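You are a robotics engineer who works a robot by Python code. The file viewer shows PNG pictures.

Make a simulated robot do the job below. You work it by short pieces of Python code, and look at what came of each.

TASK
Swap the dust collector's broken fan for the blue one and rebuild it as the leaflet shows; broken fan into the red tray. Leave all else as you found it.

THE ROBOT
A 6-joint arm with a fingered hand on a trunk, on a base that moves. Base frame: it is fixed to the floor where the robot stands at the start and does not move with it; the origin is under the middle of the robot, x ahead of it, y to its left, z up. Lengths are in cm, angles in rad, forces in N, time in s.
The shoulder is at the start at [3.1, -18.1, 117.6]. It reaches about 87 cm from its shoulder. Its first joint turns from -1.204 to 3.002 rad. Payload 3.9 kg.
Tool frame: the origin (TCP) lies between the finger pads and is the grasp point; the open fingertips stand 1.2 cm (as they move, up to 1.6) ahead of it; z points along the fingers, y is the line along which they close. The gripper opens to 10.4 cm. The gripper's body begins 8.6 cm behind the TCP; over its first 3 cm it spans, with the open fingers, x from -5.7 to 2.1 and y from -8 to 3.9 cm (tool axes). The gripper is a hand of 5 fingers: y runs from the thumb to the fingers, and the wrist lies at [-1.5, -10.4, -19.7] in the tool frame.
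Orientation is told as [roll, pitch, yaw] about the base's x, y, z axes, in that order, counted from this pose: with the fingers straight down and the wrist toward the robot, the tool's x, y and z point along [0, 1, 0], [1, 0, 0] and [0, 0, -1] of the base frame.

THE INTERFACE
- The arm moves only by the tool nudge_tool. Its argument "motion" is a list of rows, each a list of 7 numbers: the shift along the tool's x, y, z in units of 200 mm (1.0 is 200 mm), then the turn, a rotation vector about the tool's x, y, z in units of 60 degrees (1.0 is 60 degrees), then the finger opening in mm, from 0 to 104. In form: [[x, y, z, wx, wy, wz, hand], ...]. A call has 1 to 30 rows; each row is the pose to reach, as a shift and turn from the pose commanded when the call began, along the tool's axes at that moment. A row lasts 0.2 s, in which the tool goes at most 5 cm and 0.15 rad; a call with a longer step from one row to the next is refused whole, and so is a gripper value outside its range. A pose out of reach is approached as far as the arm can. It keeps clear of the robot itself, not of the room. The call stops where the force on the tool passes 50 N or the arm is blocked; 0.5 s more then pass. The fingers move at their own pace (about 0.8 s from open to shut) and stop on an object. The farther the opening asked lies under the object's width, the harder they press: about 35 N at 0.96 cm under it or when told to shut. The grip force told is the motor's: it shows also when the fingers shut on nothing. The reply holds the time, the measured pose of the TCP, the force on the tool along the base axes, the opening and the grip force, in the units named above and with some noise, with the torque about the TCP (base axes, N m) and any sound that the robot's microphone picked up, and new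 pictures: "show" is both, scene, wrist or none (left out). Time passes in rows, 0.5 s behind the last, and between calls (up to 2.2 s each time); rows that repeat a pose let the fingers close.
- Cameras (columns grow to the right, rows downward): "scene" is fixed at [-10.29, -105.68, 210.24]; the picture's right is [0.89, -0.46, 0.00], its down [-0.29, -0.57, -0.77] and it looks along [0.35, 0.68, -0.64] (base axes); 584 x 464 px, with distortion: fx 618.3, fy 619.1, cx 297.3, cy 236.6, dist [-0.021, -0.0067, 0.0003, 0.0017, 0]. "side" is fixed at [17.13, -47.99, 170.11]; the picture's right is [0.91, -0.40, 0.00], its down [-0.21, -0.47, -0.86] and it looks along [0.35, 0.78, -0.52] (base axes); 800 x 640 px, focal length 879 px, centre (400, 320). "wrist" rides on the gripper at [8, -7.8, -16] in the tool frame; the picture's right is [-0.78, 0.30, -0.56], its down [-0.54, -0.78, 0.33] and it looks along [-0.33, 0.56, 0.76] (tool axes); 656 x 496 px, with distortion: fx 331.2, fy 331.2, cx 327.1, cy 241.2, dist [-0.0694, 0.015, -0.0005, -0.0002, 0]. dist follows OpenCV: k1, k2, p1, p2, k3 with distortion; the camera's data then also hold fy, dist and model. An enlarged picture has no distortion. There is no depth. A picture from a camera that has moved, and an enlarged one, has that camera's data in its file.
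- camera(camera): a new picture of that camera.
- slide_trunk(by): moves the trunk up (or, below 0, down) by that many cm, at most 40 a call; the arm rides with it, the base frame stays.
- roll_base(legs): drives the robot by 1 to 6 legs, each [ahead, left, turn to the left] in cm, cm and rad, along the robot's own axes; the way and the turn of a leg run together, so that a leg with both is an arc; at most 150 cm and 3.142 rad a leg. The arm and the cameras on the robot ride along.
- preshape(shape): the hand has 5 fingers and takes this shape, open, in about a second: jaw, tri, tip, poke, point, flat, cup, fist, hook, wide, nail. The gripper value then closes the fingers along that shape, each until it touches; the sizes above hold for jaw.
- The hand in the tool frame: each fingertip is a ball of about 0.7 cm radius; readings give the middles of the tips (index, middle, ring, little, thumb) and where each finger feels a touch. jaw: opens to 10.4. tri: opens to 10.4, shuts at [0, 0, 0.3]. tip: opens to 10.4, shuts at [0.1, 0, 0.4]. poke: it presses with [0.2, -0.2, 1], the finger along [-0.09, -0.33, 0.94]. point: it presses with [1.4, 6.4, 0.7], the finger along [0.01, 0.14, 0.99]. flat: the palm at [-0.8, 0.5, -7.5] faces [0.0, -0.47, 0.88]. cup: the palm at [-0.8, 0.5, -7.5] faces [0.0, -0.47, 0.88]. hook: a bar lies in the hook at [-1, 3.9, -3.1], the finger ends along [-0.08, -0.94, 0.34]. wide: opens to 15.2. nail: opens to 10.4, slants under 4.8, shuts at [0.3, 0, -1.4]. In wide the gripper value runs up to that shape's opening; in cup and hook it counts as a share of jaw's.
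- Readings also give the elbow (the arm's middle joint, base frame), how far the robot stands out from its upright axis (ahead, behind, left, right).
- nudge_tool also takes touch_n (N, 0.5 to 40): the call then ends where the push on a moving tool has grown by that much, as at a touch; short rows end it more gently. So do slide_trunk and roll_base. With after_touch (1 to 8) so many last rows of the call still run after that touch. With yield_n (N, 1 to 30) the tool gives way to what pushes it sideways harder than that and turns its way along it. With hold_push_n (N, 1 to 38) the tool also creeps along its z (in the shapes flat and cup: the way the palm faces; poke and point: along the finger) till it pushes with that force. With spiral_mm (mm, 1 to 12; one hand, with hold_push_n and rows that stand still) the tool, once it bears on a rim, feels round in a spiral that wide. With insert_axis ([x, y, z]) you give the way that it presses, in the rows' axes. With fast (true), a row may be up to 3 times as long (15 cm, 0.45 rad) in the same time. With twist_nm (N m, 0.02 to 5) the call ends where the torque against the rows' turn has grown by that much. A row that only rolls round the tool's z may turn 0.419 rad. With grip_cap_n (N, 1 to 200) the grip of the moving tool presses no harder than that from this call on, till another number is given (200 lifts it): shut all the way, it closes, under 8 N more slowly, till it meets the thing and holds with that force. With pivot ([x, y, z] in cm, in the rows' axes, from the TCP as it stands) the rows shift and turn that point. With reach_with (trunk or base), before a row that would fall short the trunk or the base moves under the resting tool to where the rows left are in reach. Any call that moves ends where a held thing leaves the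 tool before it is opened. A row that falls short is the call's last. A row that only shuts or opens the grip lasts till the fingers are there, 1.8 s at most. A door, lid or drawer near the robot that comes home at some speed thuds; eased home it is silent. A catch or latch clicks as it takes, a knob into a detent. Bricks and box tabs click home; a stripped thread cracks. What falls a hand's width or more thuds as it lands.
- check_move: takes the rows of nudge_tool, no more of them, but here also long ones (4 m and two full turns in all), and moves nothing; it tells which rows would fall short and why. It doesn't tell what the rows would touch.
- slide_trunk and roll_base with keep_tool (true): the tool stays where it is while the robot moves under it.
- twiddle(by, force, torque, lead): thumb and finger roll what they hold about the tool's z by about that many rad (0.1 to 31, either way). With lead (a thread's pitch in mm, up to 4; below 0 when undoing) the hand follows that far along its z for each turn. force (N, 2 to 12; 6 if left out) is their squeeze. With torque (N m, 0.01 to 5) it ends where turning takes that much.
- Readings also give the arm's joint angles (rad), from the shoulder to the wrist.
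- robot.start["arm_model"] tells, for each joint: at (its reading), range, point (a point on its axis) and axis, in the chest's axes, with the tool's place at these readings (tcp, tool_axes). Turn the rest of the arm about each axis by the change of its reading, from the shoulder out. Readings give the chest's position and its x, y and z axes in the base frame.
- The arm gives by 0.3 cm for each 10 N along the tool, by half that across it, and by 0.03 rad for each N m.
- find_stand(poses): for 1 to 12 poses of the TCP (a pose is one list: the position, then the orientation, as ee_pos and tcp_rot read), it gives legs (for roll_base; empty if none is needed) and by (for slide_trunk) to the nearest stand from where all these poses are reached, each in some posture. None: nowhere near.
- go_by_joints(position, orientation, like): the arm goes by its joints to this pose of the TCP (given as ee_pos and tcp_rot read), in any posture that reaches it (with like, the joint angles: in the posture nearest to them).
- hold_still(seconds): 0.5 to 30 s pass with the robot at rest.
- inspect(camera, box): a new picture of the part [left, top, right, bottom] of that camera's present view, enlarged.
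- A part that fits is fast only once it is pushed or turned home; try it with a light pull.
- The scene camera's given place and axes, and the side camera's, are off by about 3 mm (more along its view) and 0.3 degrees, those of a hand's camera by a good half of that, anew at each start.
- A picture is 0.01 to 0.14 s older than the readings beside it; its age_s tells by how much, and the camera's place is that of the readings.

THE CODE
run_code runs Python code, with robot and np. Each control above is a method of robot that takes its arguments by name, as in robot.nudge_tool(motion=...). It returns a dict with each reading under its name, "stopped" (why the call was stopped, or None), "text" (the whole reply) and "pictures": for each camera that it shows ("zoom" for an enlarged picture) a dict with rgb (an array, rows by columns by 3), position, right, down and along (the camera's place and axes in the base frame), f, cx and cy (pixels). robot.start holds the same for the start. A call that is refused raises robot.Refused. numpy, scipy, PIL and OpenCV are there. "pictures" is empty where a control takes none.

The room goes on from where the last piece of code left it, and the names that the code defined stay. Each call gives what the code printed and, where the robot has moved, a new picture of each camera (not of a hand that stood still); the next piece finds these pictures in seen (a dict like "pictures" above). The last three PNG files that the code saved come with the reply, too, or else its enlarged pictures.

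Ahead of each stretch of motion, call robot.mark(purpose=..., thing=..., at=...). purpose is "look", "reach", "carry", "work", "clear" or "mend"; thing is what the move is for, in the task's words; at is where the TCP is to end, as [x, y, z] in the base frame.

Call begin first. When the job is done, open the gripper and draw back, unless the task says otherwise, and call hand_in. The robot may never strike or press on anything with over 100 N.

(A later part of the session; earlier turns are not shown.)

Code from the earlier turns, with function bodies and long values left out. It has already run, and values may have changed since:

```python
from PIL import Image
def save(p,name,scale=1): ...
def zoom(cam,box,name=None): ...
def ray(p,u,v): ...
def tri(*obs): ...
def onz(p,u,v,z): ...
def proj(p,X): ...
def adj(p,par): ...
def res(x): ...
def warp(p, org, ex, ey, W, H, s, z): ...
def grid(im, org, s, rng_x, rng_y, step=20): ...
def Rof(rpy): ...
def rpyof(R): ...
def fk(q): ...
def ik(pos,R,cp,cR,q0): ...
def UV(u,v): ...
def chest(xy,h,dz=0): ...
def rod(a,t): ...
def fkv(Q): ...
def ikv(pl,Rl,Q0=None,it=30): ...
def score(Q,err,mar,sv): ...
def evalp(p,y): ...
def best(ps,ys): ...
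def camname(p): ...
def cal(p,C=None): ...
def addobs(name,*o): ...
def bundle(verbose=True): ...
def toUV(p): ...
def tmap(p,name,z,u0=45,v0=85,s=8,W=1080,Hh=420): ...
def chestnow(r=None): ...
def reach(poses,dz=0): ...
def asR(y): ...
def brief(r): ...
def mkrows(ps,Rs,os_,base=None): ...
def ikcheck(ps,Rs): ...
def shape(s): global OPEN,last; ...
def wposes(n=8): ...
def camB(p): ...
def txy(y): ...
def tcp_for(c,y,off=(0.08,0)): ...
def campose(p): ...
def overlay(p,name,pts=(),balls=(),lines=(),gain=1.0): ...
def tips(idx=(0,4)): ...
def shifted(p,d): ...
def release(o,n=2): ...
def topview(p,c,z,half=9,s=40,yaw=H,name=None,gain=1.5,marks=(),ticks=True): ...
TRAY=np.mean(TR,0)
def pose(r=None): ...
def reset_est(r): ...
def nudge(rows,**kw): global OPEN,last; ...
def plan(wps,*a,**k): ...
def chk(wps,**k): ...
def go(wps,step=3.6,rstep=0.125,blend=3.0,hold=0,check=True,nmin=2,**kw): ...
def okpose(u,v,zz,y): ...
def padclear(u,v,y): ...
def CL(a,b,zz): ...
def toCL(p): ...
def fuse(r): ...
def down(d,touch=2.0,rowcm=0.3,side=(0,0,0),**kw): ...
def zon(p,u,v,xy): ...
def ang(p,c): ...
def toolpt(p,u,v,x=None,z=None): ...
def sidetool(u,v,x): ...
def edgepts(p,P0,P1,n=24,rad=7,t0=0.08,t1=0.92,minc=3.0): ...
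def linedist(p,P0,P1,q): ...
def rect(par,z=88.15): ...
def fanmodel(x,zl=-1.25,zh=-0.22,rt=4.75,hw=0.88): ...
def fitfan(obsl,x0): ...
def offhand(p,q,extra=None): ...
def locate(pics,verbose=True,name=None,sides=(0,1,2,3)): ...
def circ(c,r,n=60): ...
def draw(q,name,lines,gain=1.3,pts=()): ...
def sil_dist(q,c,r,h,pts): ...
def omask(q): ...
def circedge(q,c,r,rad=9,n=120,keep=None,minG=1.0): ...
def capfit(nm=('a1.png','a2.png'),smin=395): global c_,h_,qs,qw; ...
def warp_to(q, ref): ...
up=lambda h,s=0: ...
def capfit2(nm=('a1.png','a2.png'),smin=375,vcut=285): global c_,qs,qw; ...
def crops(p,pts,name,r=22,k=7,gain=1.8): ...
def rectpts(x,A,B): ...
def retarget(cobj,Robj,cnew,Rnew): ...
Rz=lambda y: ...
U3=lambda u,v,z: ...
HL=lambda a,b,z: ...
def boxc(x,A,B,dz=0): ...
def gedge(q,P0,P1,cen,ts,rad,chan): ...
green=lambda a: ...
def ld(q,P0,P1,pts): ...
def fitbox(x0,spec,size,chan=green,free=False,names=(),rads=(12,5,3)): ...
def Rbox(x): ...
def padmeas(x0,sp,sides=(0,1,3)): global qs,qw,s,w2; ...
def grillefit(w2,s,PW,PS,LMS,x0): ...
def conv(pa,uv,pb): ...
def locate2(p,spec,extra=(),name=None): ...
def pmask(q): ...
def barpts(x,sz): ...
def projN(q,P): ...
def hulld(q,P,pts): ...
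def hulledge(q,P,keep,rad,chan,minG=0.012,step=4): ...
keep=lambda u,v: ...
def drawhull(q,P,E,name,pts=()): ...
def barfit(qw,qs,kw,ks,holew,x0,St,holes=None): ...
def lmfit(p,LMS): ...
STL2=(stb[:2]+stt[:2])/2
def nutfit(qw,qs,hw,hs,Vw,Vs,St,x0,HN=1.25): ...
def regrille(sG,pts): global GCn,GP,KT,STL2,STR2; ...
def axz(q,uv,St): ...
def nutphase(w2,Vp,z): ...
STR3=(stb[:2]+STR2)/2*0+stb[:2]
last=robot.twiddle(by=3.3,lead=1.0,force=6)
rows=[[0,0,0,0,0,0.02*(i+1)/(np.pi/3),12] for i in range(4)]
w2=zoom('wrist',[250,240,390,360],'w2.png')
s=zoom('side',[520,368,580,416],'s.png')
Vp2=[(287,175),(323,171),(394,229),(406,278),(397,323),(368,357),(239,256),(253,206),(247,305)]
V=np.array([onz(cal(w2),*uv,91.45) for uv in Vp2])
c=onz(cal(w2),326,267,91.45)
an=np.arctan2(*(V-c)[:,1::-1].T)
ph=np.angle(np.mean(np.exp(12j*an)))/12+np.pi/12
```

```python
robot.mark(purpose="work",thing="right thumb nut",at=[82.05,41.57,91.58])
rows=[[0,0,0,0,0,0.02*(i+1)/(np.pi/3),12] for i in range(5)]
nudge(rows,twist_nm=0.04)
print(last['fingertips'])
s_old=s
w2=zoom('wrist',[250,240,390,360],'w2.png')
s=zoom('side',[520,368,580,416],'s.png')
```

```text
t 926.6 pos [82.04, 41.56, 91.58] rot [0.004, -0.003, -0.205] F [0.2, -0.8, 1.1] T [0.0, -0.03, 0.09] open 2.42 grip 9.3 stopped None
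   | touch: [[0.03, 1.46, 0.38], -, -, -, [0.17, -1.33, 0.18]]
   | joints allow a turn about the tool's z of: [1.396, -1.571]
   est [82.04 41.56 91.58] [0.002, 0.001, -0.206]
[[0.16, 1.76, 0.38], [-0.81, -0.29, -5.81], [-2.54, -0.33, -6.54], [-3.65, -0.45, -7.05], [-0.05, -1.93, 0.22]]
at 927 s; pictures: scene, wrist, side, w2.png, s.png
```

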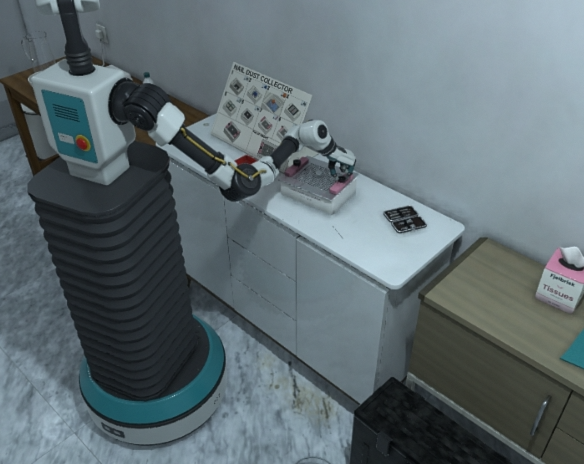

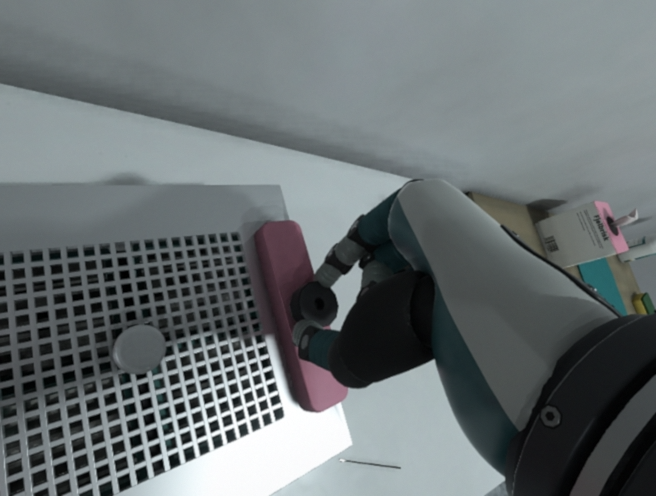

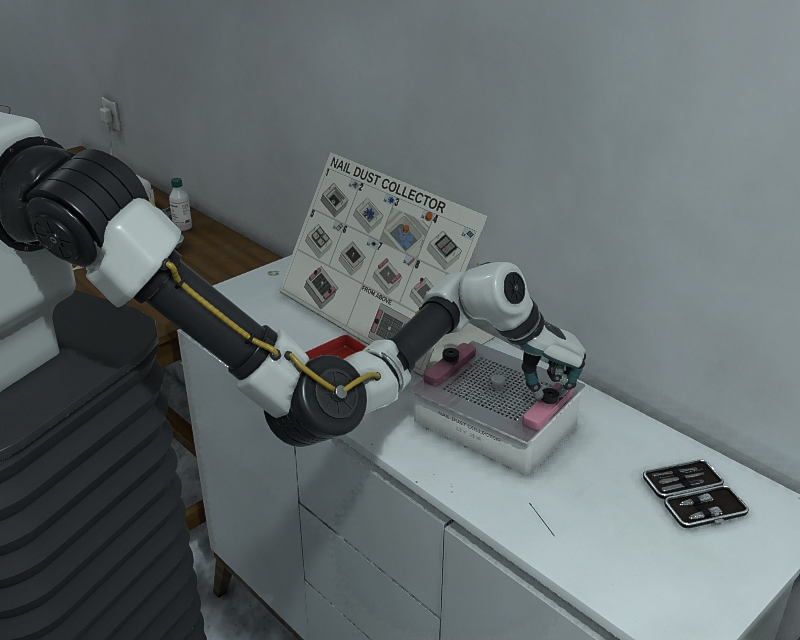

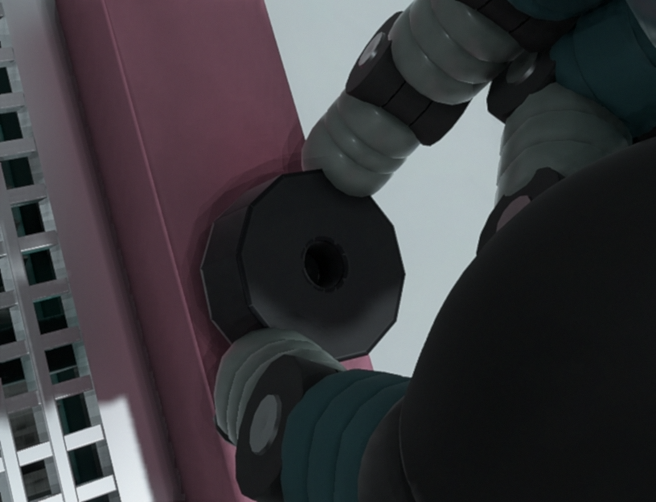

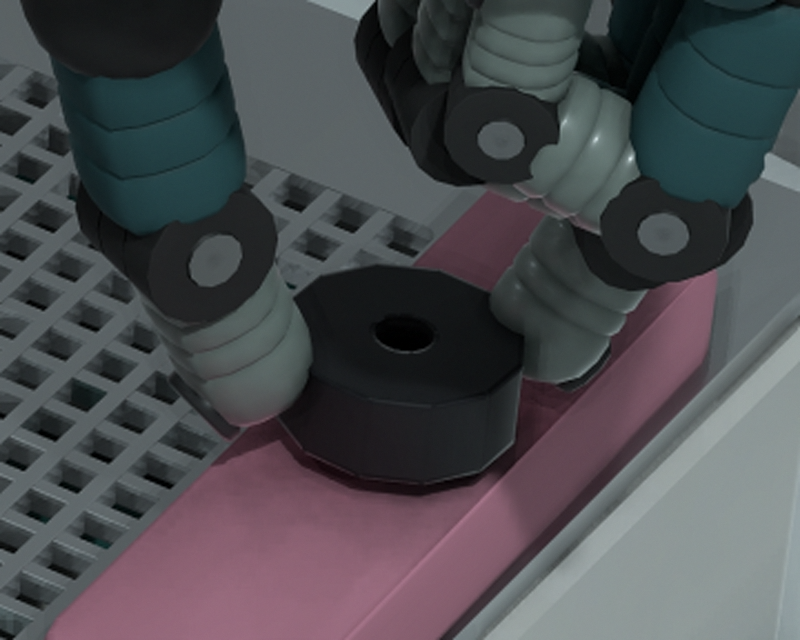

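```python
robot.mark(purpose="work",thing="right thumb nut",at=[82.04,41.56,91.5])
rows=[[0,0,0.01*(i+1)/20,0,0,0.03*(i+1)/(np.pi/3),12] for i in range(10)]
nudge(rows,twist_nm=0.06)
print(last['fingertips'])
s_old=s
w2=zoom('wrist',[250,240,390,360],'w2.png')
s=zoom('side',[520,368,580,416],'s.png')
```

```text
t 928.9 pos [82.11, 41.77, 91.62] rot [0.004, -0.002, -0.507] F [3.6, -0.6, 2.1] T [-0.04, -0.08, 0.15] open 2.4 grip 9.6 stopped None
   | touch: [[-0.09, 1.46, 0.39], -, -, -, [0.07, -1.15, 0.22]]
   | joints allow a turn about the tool's z of: [1.047, -1.745]
   est [82.09 41.7  91.58] [0.003, -0.0, -0.507]
[[0.03, 1.93, 0.42], [-0.81, -0.29, -5.81], [-2.54, -0.33, -6.54], [-3.65, -0.45, -7.05], [0.14, -1.75, 0.22]]
at 929 s; pictures: scene, wrist, side, w2.png, s.png
```

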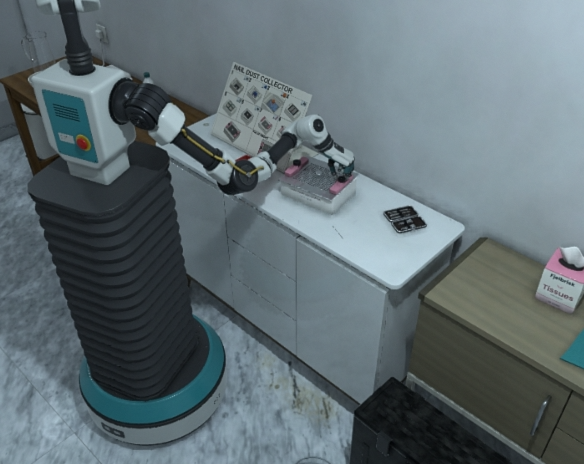

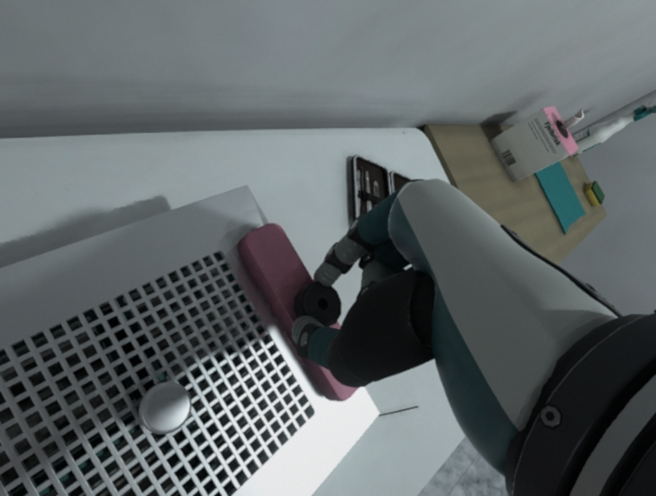

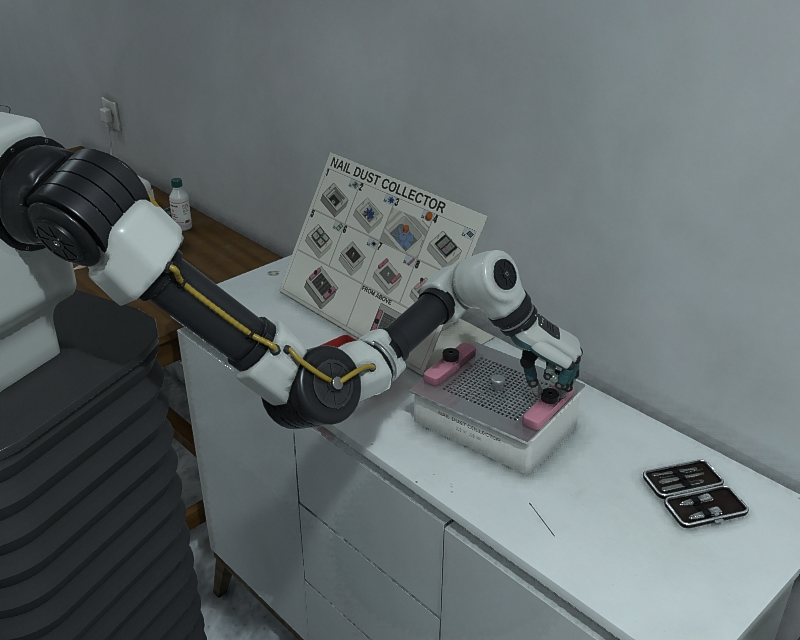

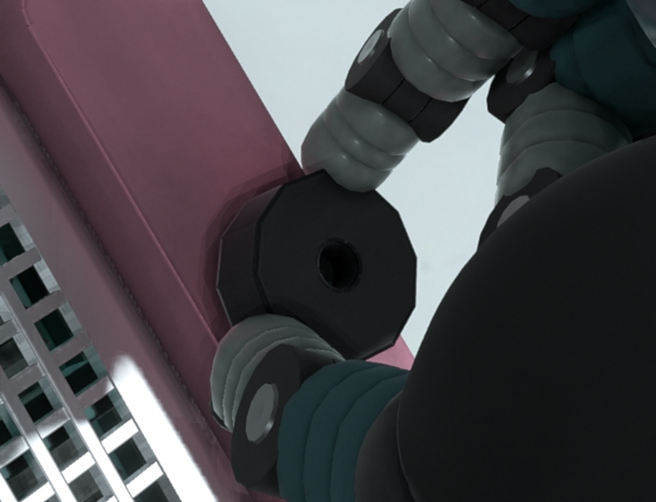

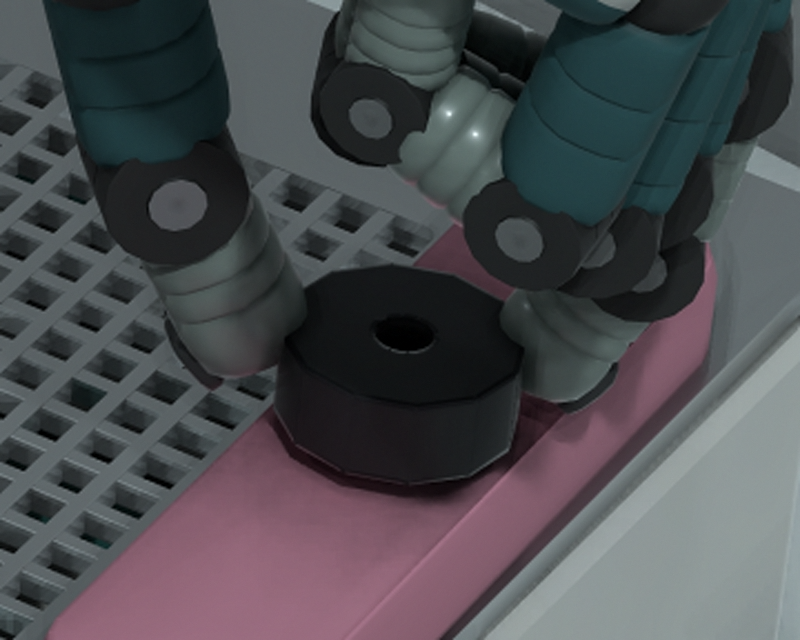

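```python
Vp2=[(285,183),(325,170),(399,212),(416,258),(414,305),(394,343),(260,220),(255,267),(267,312)]
V=np.array([onz(cal(w2),*uv,91.45) for uv in Vp2]);c=onz(cal(w2),340,266,91.45)
an=np.arctan2(*(V-c)[:,1::-1].T)
print(np.linalg.norm((V-c)[:,:2],axis=1), c)
ph=np.angle(np.mean(np.exp(12j*an)))/12+np.pi/12
print([round(ph+k*np.pi/6,3) for k in range(-3,2)])
print(tri((cal(w2),340,266),(cal(s),404,333)))
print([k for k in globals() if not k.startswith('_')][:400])
import cv2
a=cv2.cvtColor(s_old['rgb'],cv2.COLOR_RGB2GRAY).astype(np.float32);b=cv2.cvtColor(s['rgb'],cv2.COLOR_RGB2GRAY).astype(np.float32)
print(cv2.phaseCorrelate(a[440:640,0:200],b[440:640,0:200]))
```

```text
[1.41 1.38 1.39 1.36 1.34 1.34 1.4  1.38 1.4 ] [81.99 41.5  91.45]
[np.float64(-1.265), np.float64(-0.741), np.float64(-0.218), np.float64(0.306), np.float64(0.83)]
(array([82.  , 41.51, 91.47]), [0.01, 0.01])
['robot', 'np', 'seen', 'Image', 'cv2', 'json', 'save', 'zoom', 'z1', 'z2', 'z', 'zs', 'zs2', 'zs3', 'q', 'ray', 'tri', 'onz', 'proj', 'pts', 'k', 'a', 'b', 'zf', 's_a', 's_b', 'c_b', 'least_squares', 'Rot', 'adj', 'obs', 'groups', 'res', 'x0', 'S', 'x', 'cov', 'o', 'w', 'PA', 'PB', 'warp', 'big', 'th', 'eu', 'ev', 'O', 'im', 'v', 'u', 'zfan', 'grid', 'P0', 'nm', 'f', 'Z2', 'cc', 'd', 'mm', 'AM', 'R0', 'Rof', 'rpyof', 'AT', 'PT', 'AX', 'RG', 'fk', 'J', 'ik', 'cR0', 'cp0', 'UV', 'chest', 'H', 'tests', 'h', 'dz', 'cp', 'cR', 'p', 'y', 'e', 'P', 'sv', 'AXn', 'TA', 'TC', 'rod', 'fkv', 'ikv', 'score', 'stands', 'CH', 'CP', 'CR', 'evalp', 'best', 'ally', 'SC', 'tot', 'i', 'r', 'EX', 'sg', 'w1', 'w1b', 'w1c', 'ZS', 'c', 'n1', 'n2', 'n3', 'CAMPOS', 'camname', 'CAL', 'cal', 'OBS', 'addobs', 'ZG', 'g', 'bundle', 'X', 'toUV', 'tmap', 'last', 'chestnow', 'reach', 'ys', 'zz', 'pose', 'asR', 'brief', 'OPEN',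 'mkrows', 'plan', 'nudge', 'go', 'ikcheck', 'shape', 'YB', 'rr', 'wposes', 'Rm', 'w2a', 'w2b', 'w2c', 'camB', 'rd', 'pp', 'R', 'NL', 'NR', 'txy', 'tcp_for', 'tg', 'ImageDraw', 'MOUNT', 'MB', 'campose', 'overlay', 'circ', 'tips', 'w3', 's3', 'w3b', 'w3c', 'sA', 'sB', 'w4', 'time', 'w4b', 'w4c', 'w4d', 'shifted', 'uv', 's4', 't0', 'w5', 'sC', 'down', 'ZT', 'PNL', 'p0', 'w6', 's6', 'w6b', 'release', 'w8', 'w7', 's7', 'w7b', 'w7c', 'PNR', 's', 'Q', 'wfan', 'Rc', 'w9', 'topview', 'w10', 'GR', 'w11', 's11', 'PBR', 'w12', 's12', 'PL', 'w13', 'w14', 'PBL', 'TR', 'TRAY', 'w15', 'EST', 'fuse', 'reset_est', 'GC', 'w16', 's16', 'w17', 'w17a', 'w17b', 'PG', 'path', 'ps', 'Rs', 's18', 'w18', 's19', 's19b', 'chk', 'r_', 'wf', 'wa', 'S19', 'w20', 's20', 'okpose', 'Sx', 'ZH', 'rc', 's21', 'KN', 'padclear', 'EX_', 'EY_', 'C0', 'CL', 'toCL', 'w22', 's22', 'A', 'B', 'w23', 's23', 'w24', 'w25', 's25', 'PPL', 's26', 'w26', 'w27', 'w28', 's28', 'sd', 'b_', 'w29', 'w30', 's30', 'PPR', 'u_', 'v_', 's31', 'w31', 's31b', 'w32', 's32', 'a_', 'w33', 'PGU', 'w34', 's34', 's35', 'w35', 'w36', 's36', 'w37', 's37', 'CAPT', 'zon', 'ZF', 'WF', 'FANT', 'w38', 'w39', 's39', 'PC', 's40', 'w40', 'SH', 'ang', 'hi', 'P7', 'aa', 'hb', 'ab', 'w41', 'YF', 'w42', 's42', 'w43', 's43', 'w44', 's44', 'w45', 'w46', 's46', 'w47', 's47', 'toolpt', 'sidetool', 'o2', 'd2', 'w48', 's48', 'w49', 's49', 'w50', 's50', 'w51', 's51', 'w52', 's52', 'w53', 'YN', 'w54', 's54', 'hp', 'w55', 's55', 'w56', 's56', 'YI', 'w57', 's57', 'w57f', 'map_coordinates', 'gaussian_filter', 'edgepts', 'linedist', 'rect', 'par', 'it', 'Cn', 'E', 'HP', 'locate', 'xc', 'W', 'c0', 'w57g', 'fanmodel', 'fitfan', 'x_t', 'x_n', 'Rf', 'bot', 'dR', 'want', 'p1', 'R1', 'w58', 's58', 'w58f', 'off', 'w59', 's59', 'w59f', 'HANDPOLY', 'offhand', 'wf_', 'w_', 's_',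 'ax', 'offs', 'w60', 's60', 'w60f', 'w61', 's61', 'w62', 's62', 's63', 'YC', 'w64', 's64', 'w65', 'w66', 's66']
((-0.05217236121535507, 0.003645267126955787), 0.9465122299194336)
at 929 s; pictures: none, as the robot has not moved
```

```python
yw=-0.218
ax,ay=txy(yw)
tgt=np.array([82.02,41.53,91.42])+0.05*ay
robot.mark(purpose="work",thing="right thumb nut",at=[float(v) for v in tgt])
nudge([[0,0,0,0,0,0,37]])
go([(tgt,yw,37)],step=0.5,rstep=0.1,blend=0.1,hold=1)
w2=zoom('wrist',[250,240,390,360],'w2.png')
s=zoom('side',[520,368,580,416],'s.png')
```

```text
t 930.6 pos [81.91, 41.7, 91.54] rot [0.002, 0.0, -0.507] F [0.4, -0.3, -0.9] T [-0.01, 0.0, 0.0] open 3.55 grip 0.0 stopped None
   | mean force: [1.29, 0.24, 0.2]
   | joints allow a turn about the tool's z of: [1.047, -1.745]
   est [82.09 41.7  91.58] [0.003, -0.0, -0.507]
t 932.1 pos [82.02, 41.37, 91.28] rot [-0.002, 0.005, -0.222] F [-0.1, 0.3, -0.8] T [0.04, -0.02, 0.03] open 3.54 grip 0.1 stopped None
   | joints allow a turn about the tool's z of: [1.396, -1.571]
   est [82.04 41.42 91.33] [-0.001, 0.003, -0.22]
at 932 s; pictures: scene, wrist, side, w2.png, s.png
```

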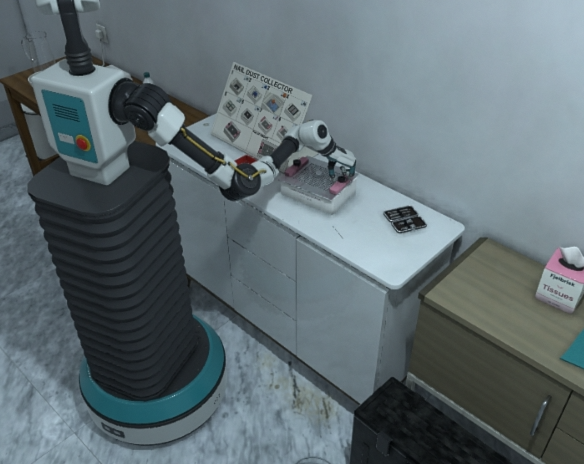

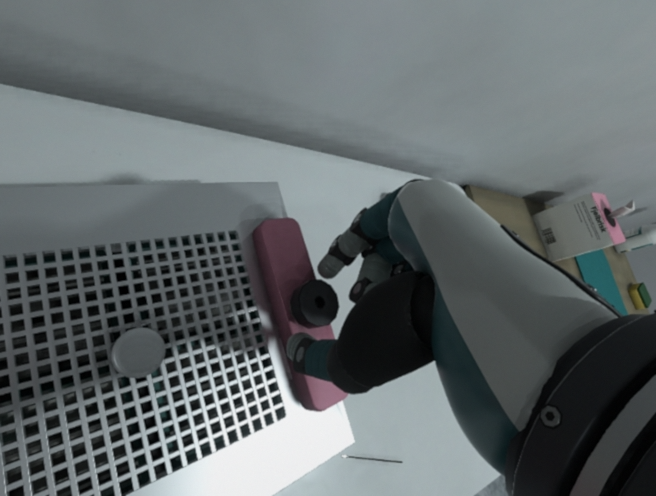

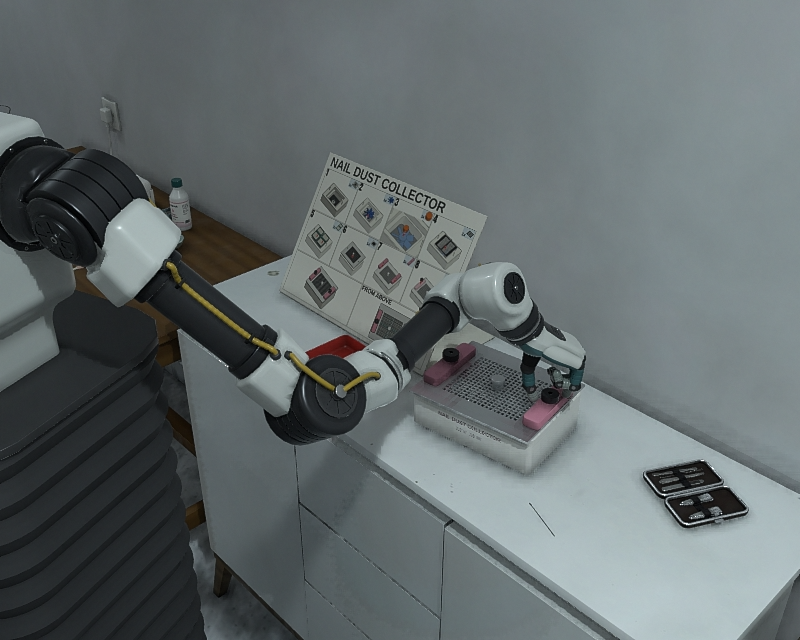

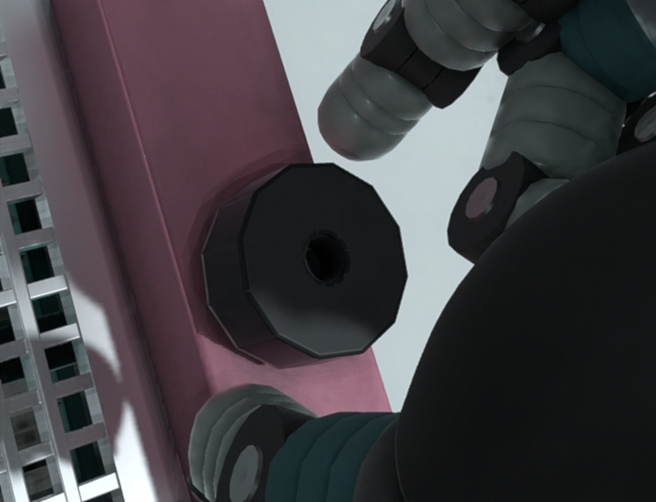

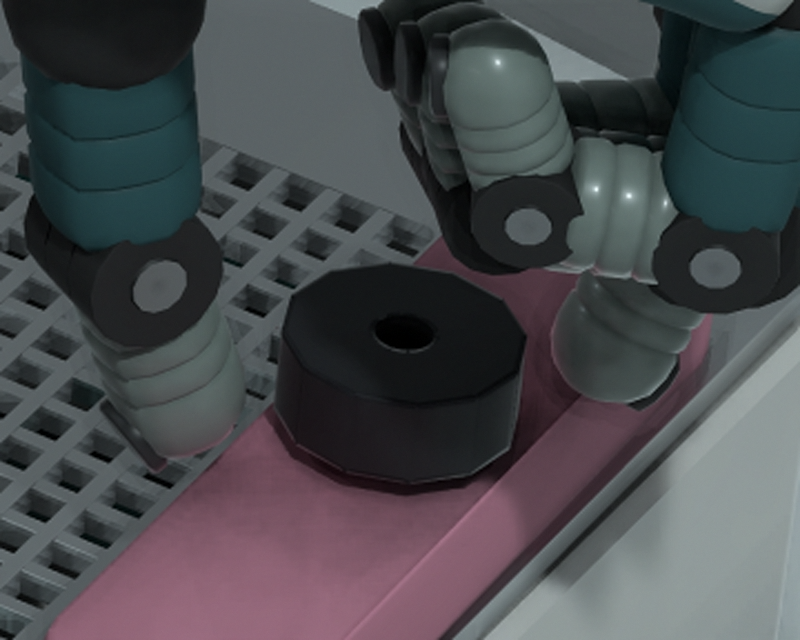

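```python
robot.mark(purpose="work",thing="right thumb nut",at=[82.05,41.52,91.38])
nudge([[0.1/20,-0.02/20,-0.05/20,0,0,0,30],[0.1/20,-0.02/20,-0.05/20,0,0,0,12],[0.1/20,-0.02/20,-0.05/20,0,0,0,12]],grip_cap_n=14)
print(last['fingertips'])
s_old=zoom('side',[520,368,580,416])
w_old=zoom('wrist',[250,240,390,360],'w1.png')
tl=[l for l in last['text'].split('\n') if l.startswith('touch')]
print(tl)
```

```text
t 933.7 pos [82.07, 41.51, 91.33] rot [-0.002, 0.007, -0.224] F [1.0, -0.1, 0.5] T [-0.02, 0.01, -0.03] open 2.26 grip 13.2 stopped None
   | mean force: [0.45, -0.22, -0.01]
   | touch: [[-0.05, 1.33, 0.42], -, -, -, [0.01, -1.39, 0.24]]
   | joints allow a turn about the tool's z of: [1.396, -1.571]
   est [82.06 41.51 91.34] [-0.002, 0.005, -0.222]
[[-0.03, 1.73, 0.45], [-0.93, -0.38, -5.4], [-2.51, -0.72, -6.13], [-3.61, -0.81, -6.81], [0.04, -1.83, 0.23]]
['touch: [[-0.05, 1.33, 0.42], -, -, -, [0.01, -1.39, 0.24]]']
at 934 s; pictures: scene, wrist, side, w1.png
```

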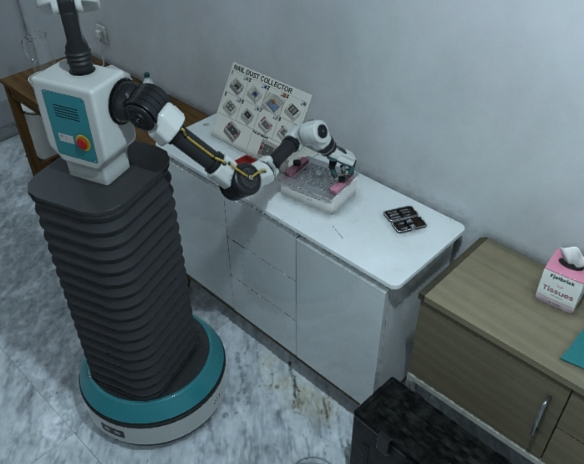

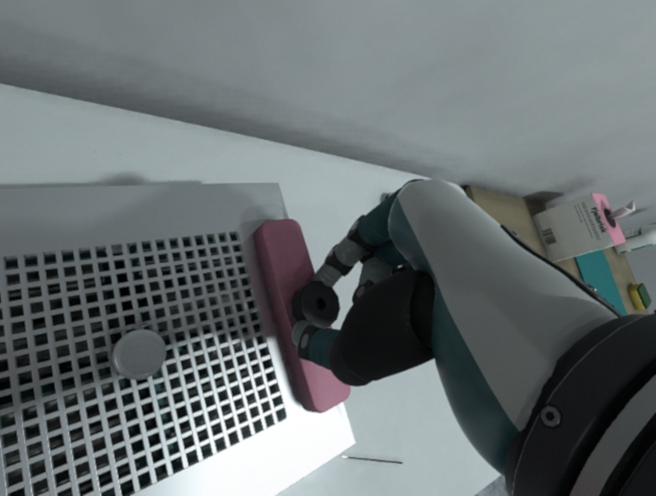

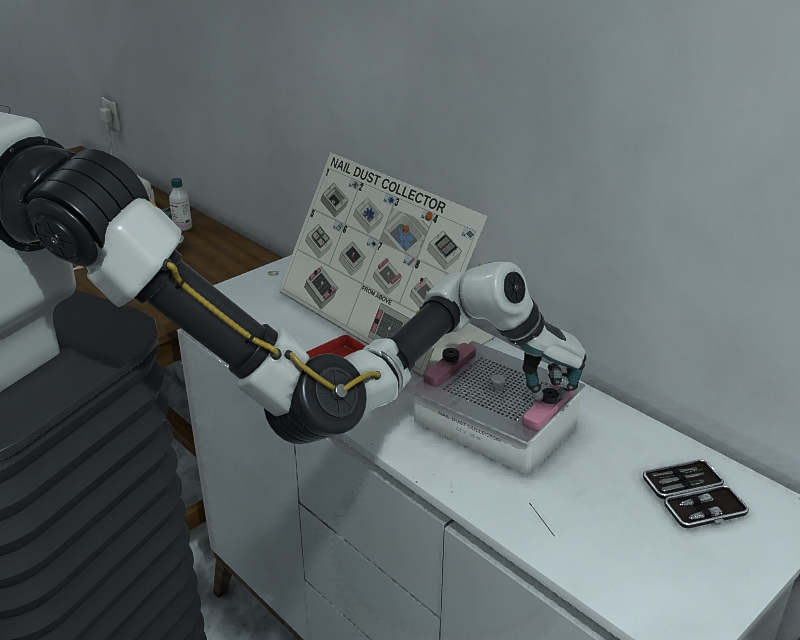

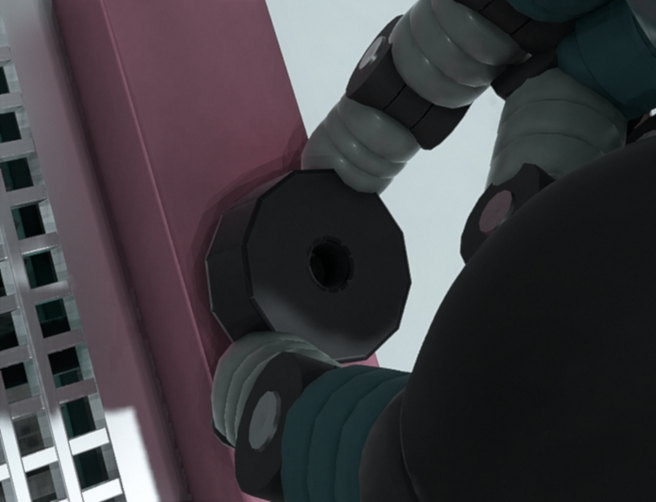

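```python
robot.mark(purpose="work",thing="right thumb nut",at=[82.06,41.51,91.34])
rows=[[0,0,0,0,0,0.03*(i+1)/(np.pi/3),12] for i in range(12)]
nudge(rows,twist_nm=0.19)
print(last['fingertips'])
w2=zoom('wrist',[250,240,390,360],'w2.png')
s=zoom('side',[520,368,580,416],'s.png')
a=cv2.cvtColor(s_old['rgb'],cv2.COLOR_RGB2GRAY).astype(np.float32);b=cv2.cvtColor(s['rgb'],cv2.COLOR_RGB2GRAY).astype(np.float32)
print(cv2.phaseCorrelate(a[440:640,0:200],b[440:640,0:200]))
```

```text
t 938.3 pos [81.99, 41.53, 91.37] rot [-0.005, 0.001, -0.576] F [2.0, -2.2, 0.5] T [-0.02, -0.01, 0.2] open 2.09 grip 14.3 stopped None
   | touch: [[0.13, 1.42, 0.39], -, -, -, [0.13, -1.39, 0.26]]
   | joints allow a turn about the tool's z of: [0.873, -1.92]
   est [82.01 41.52 91.36] [-0.004, 0.002, -0.579]
[[0.05, 1.77, 0.44], [-0.95, -0.21, -5.9], [-2.49, -0.48, -6.59], [-3.72, -0.67, -7.1], [0.08, -1.91, 0.23]]
((0.021509435986843073, 0.01636517108802593), 0.9372949323654175)
at 938 s; pictures: scene, wrist, side, w2.png, s.png
```

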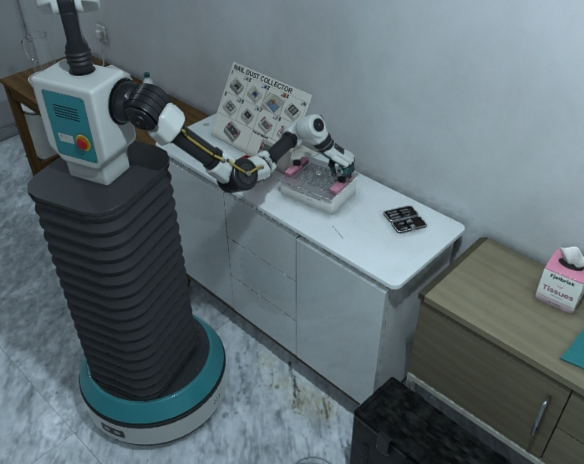

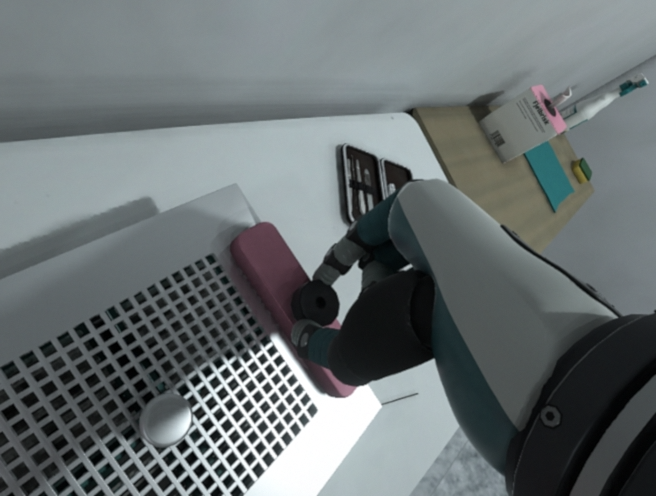

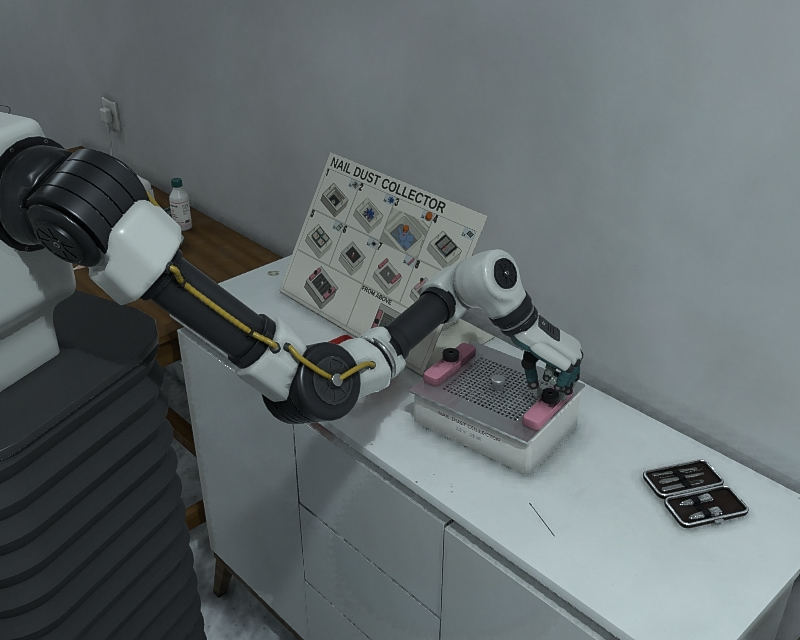

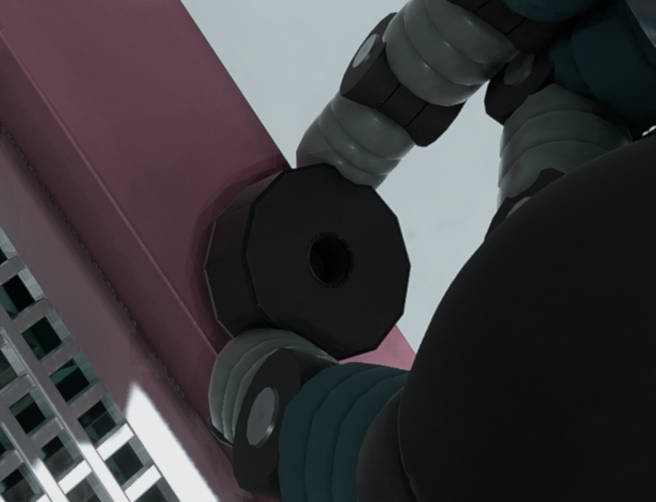

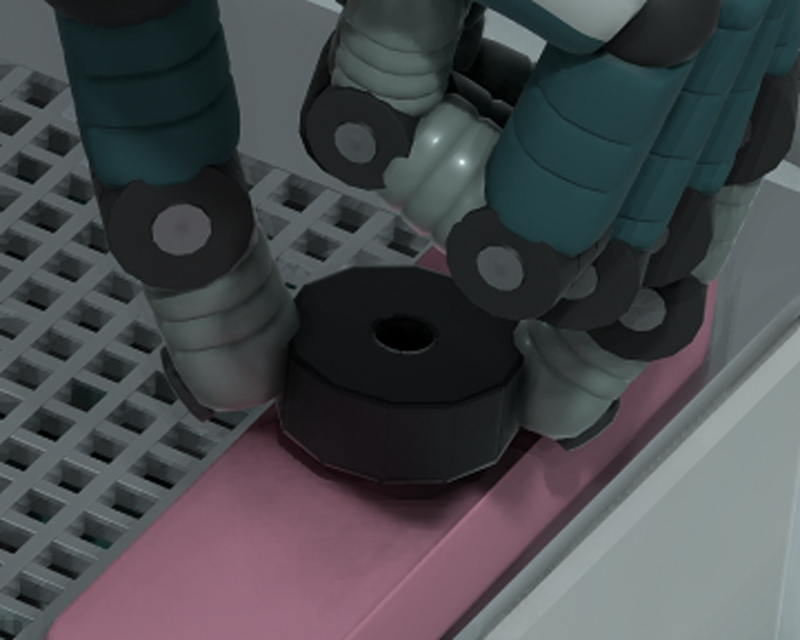

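```python
p,R=pose()
print(p, TRAY if 'TRAY' in globals() else None)
for fin,yw in [((68,42,104),-0.58),((66,46,104),-0.58),((70,46,104),-0.4),((64,50,104),-0.3),((72,44,106),-0.58)]:
    wps=[(np.array([p[0],p[1],95.5]),-0.58,42),(np.array(fin,float),yw,104)]
    ps,Rs,os_=plan(wps,3.6,0.125,3.0,2);rows=mkrows(ps,Rs,os_)
    print(fin,yw,len(rows),robot.check_move(motion=rows)['text'][:200])
```

```text
[82.01 41.52 91.36] [59.3  72.25 84.23]
(68, 42, 104) -0.58 7 every row is in reach
fingertips at the last pose, as now bent (base frame): [[69.5, 41.2, 103.6], [67.3, 41.5, 109.9], [66.2, 40.3, 110.6], [65.4, 39.4, 111.1], [66.5, 43.2, 103.7]]
(66, 46, 104) -0.58 8 would fall short: row 8 (row 8: joint 5 at its end (1 is at the shoulder); short by 1.2 cm and 0.0 rad; another posture of the arm reaches the last pose; with reach_with the robot looks for a place fr
(70, 46, 104) -0.4 7 every row is in reach
fingertips at the last pose, as now bent (base frame): [[71.7, 45.5, 103.6], [69.4, 45.4, 109.9], [68.5, 44.0, 110.6], [68.0, 42.9, 111.1], [68.3, 46.9, 103.7]]
(64, 50, 104) -0.3 9 every row is in reach
fingertips at the last pose, as now bent (base frame): [[65.8, 49.7, 103.5], [63.5, 49.3, 109.8], [62.8, 47.9, 110.5], [62.3, 46.8, 111.0], [62.2, 50.8, 103.6]]
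(72, 44, 106) -0.58 7 every row is in reach
fingertips at the last pose, as now bent (base frame): [[73.5, 43.2, 105.6], [71.3, 43.5, 111.9], [70.2, 42.3, 112.6], [69.4, 41.3, 113.1], [70.5, 45.2, 105.7]]
at 938 s; pictures: scene, wrist, side
```

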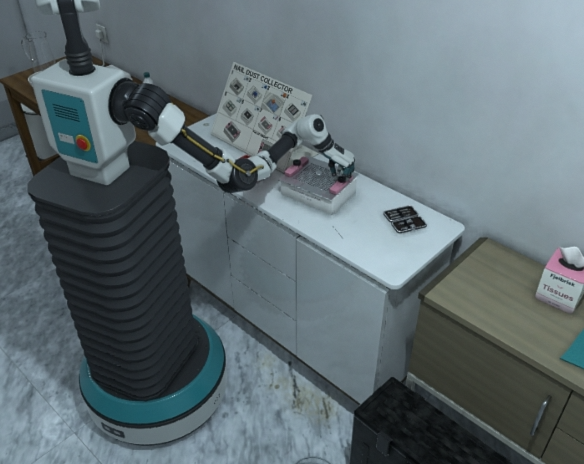

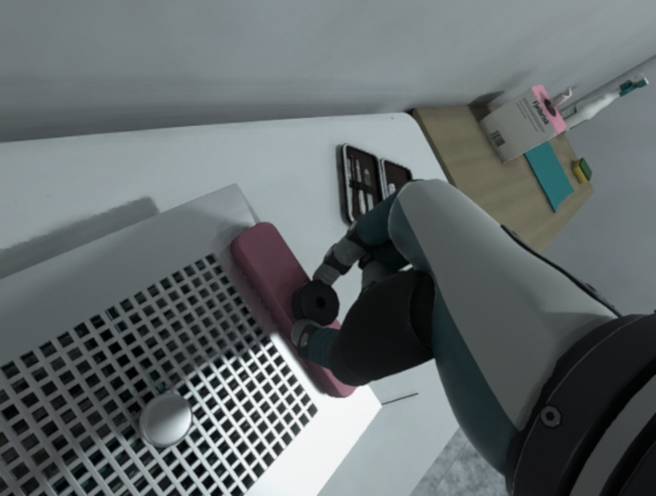

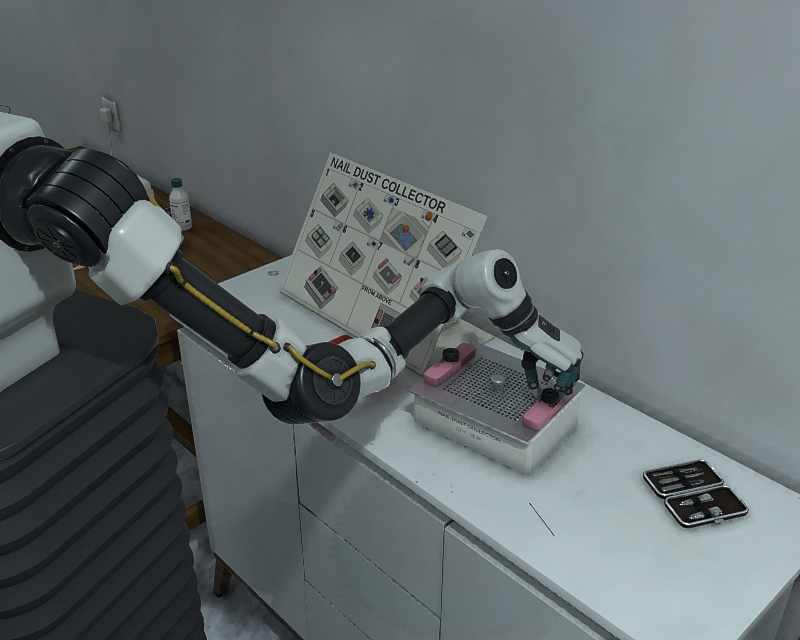

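```python
robot.mark(purpose="clear",thing="right thumb nut",at=[68,42,104])
nudge([[0,0,0,0,0,0,40]])
p,R=pose()
go([(np.array([p[0],p[1],96.0]),-0.58,42),(np.array([68,42,104.0]),-0.58,104)],step=3.0,blend=1.5)
print(last['elbow'])
s=zoom('side',[405,315,595,467],'s.png')
t_=zoom('side',[280,300,400,396],'t.png')
sc=zoom('scene',[220,130,370,250],'sc.png')
```

```text
t 939.6 pos [82.06, 41.61, 91.31] rot [-0.004, 0.003, -0.584] F [0.1, -0.6, 0.2] T [-0.02, 0.0, 0.0] open 4.02 grip 0.1 stopped None
   | mean force: [0.83, -0.24, 0.8]
   | joints allow a turn about the tool's z of: [0.873, -1.92]
   est [82.01 41.52 91.36] [-0.004, 0.002, -0.579]
t 942.7 pos [67.92, 42.22, 104.21] rot [-0.003, 0.0, -0.581] F [0.0, -0.5, -0.2] T [0.01, 0.02, -0.01] open 10.01 grip 0.0 stopped None
   | joints allow a turn about the tool's z of: [0.0, 0.0]
   est [ 67.94  42.18 104.17] [-0.002, 0.0, -0.581]
[40.34, 23.37, 113.55]
at 943 s; pictures: scene, wrist, side, s.png, t.png, sc.png
```

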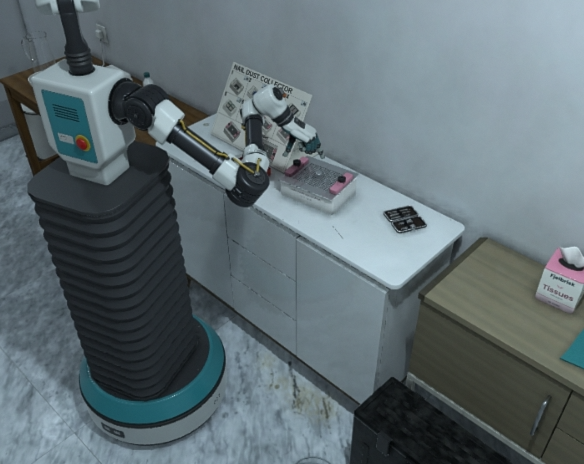

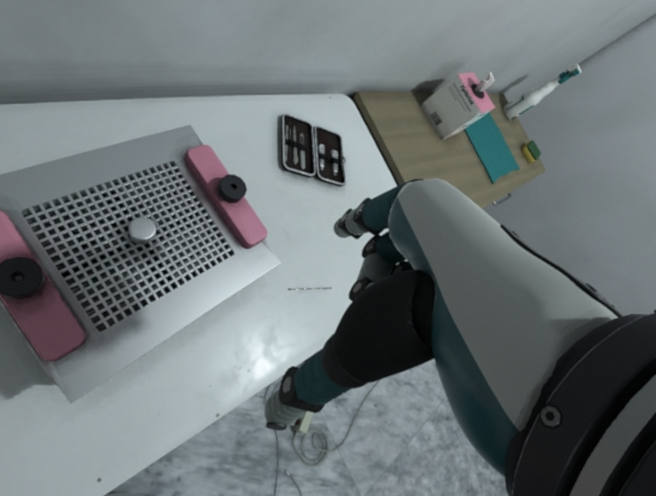

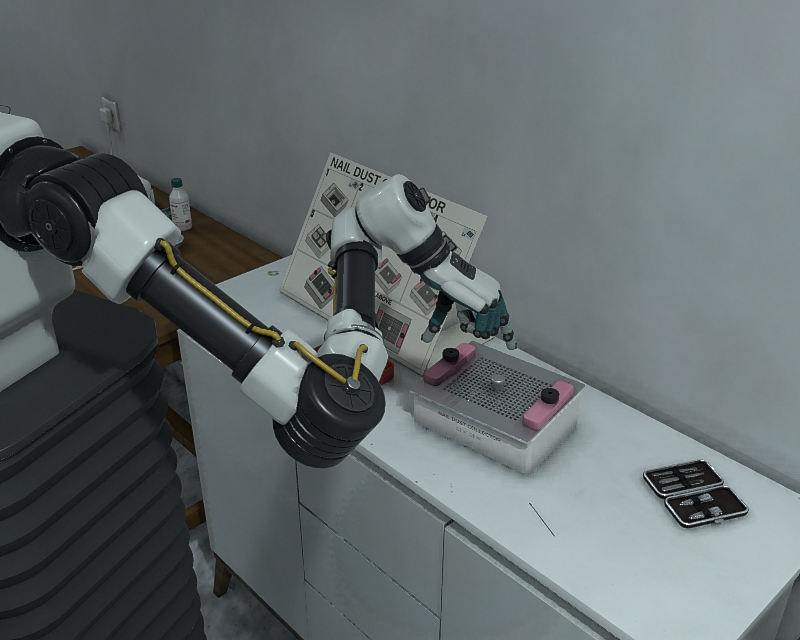

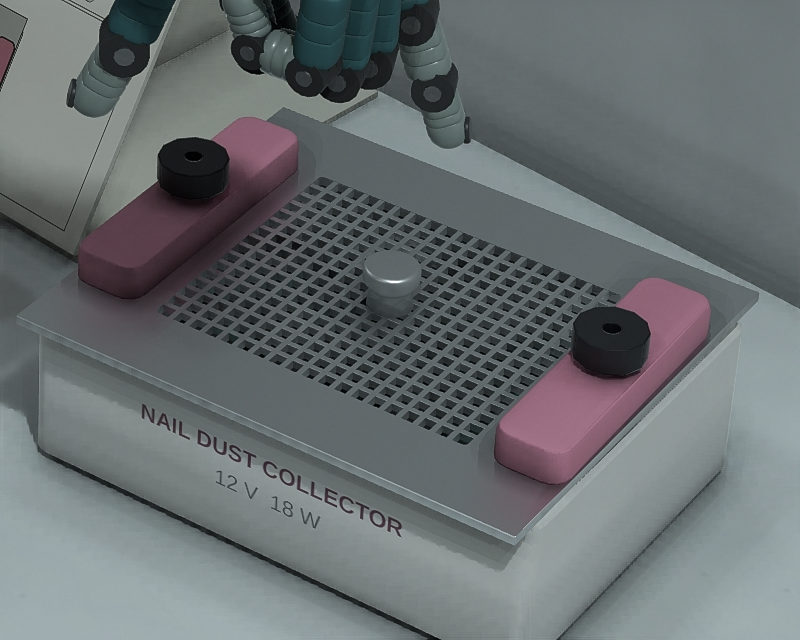

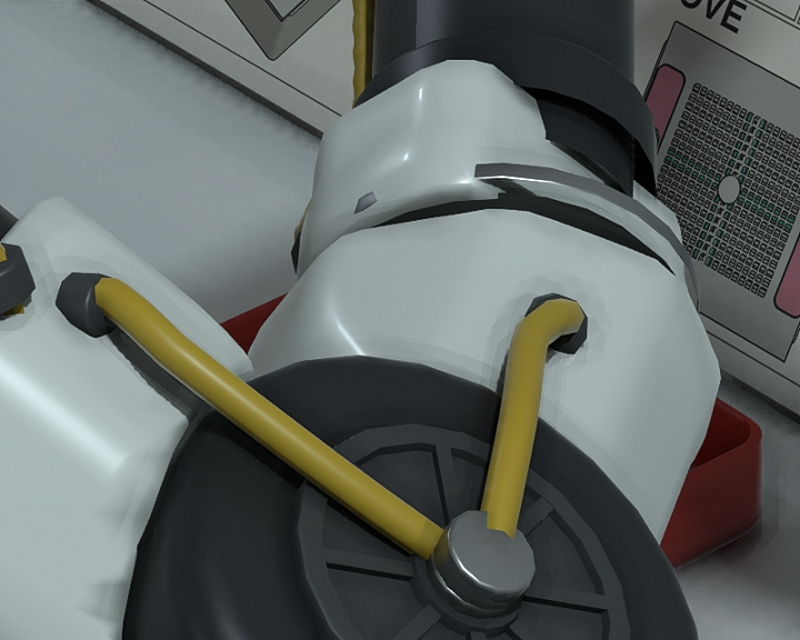

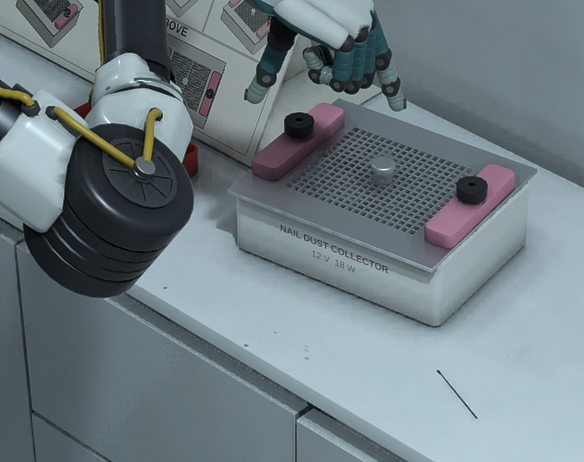

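```python
st=robot.start['pictures']
print(st.keys())
now=robot.camera(camera='side')['pictures']['side']['rgb']
nowc=robot.camera(camera='scene')['pictures']['scene']['rgb']
A=st['side']['rgb'] if 'side' in st else None
if A is not None:
    cr=lambda im: cv2.resize(im[140:560,260:770],None,fx=1.5,fy=1.5,interpolation=cv2.INTER_CUBIC)
    Image.fromarray(np.hstack([cr(A),cr(now)]).astype(np.uint8)).save('cmp.png')
Image.fromarray(np.hstack([st['scene']['rgb'],nowc]).astype(np.uint8)).save('cmp2.png')
print(axz(cal(s),(193,156),STL2), axz(cal(s),(611,328),STR3))
```

```text
dict_keys(['scene', 'wrist', 'side'])
[73.32 57.74 91.48] [82.01 41.55 91.46]
at 943 s; pictures: cmp.png, cmp2.png
```

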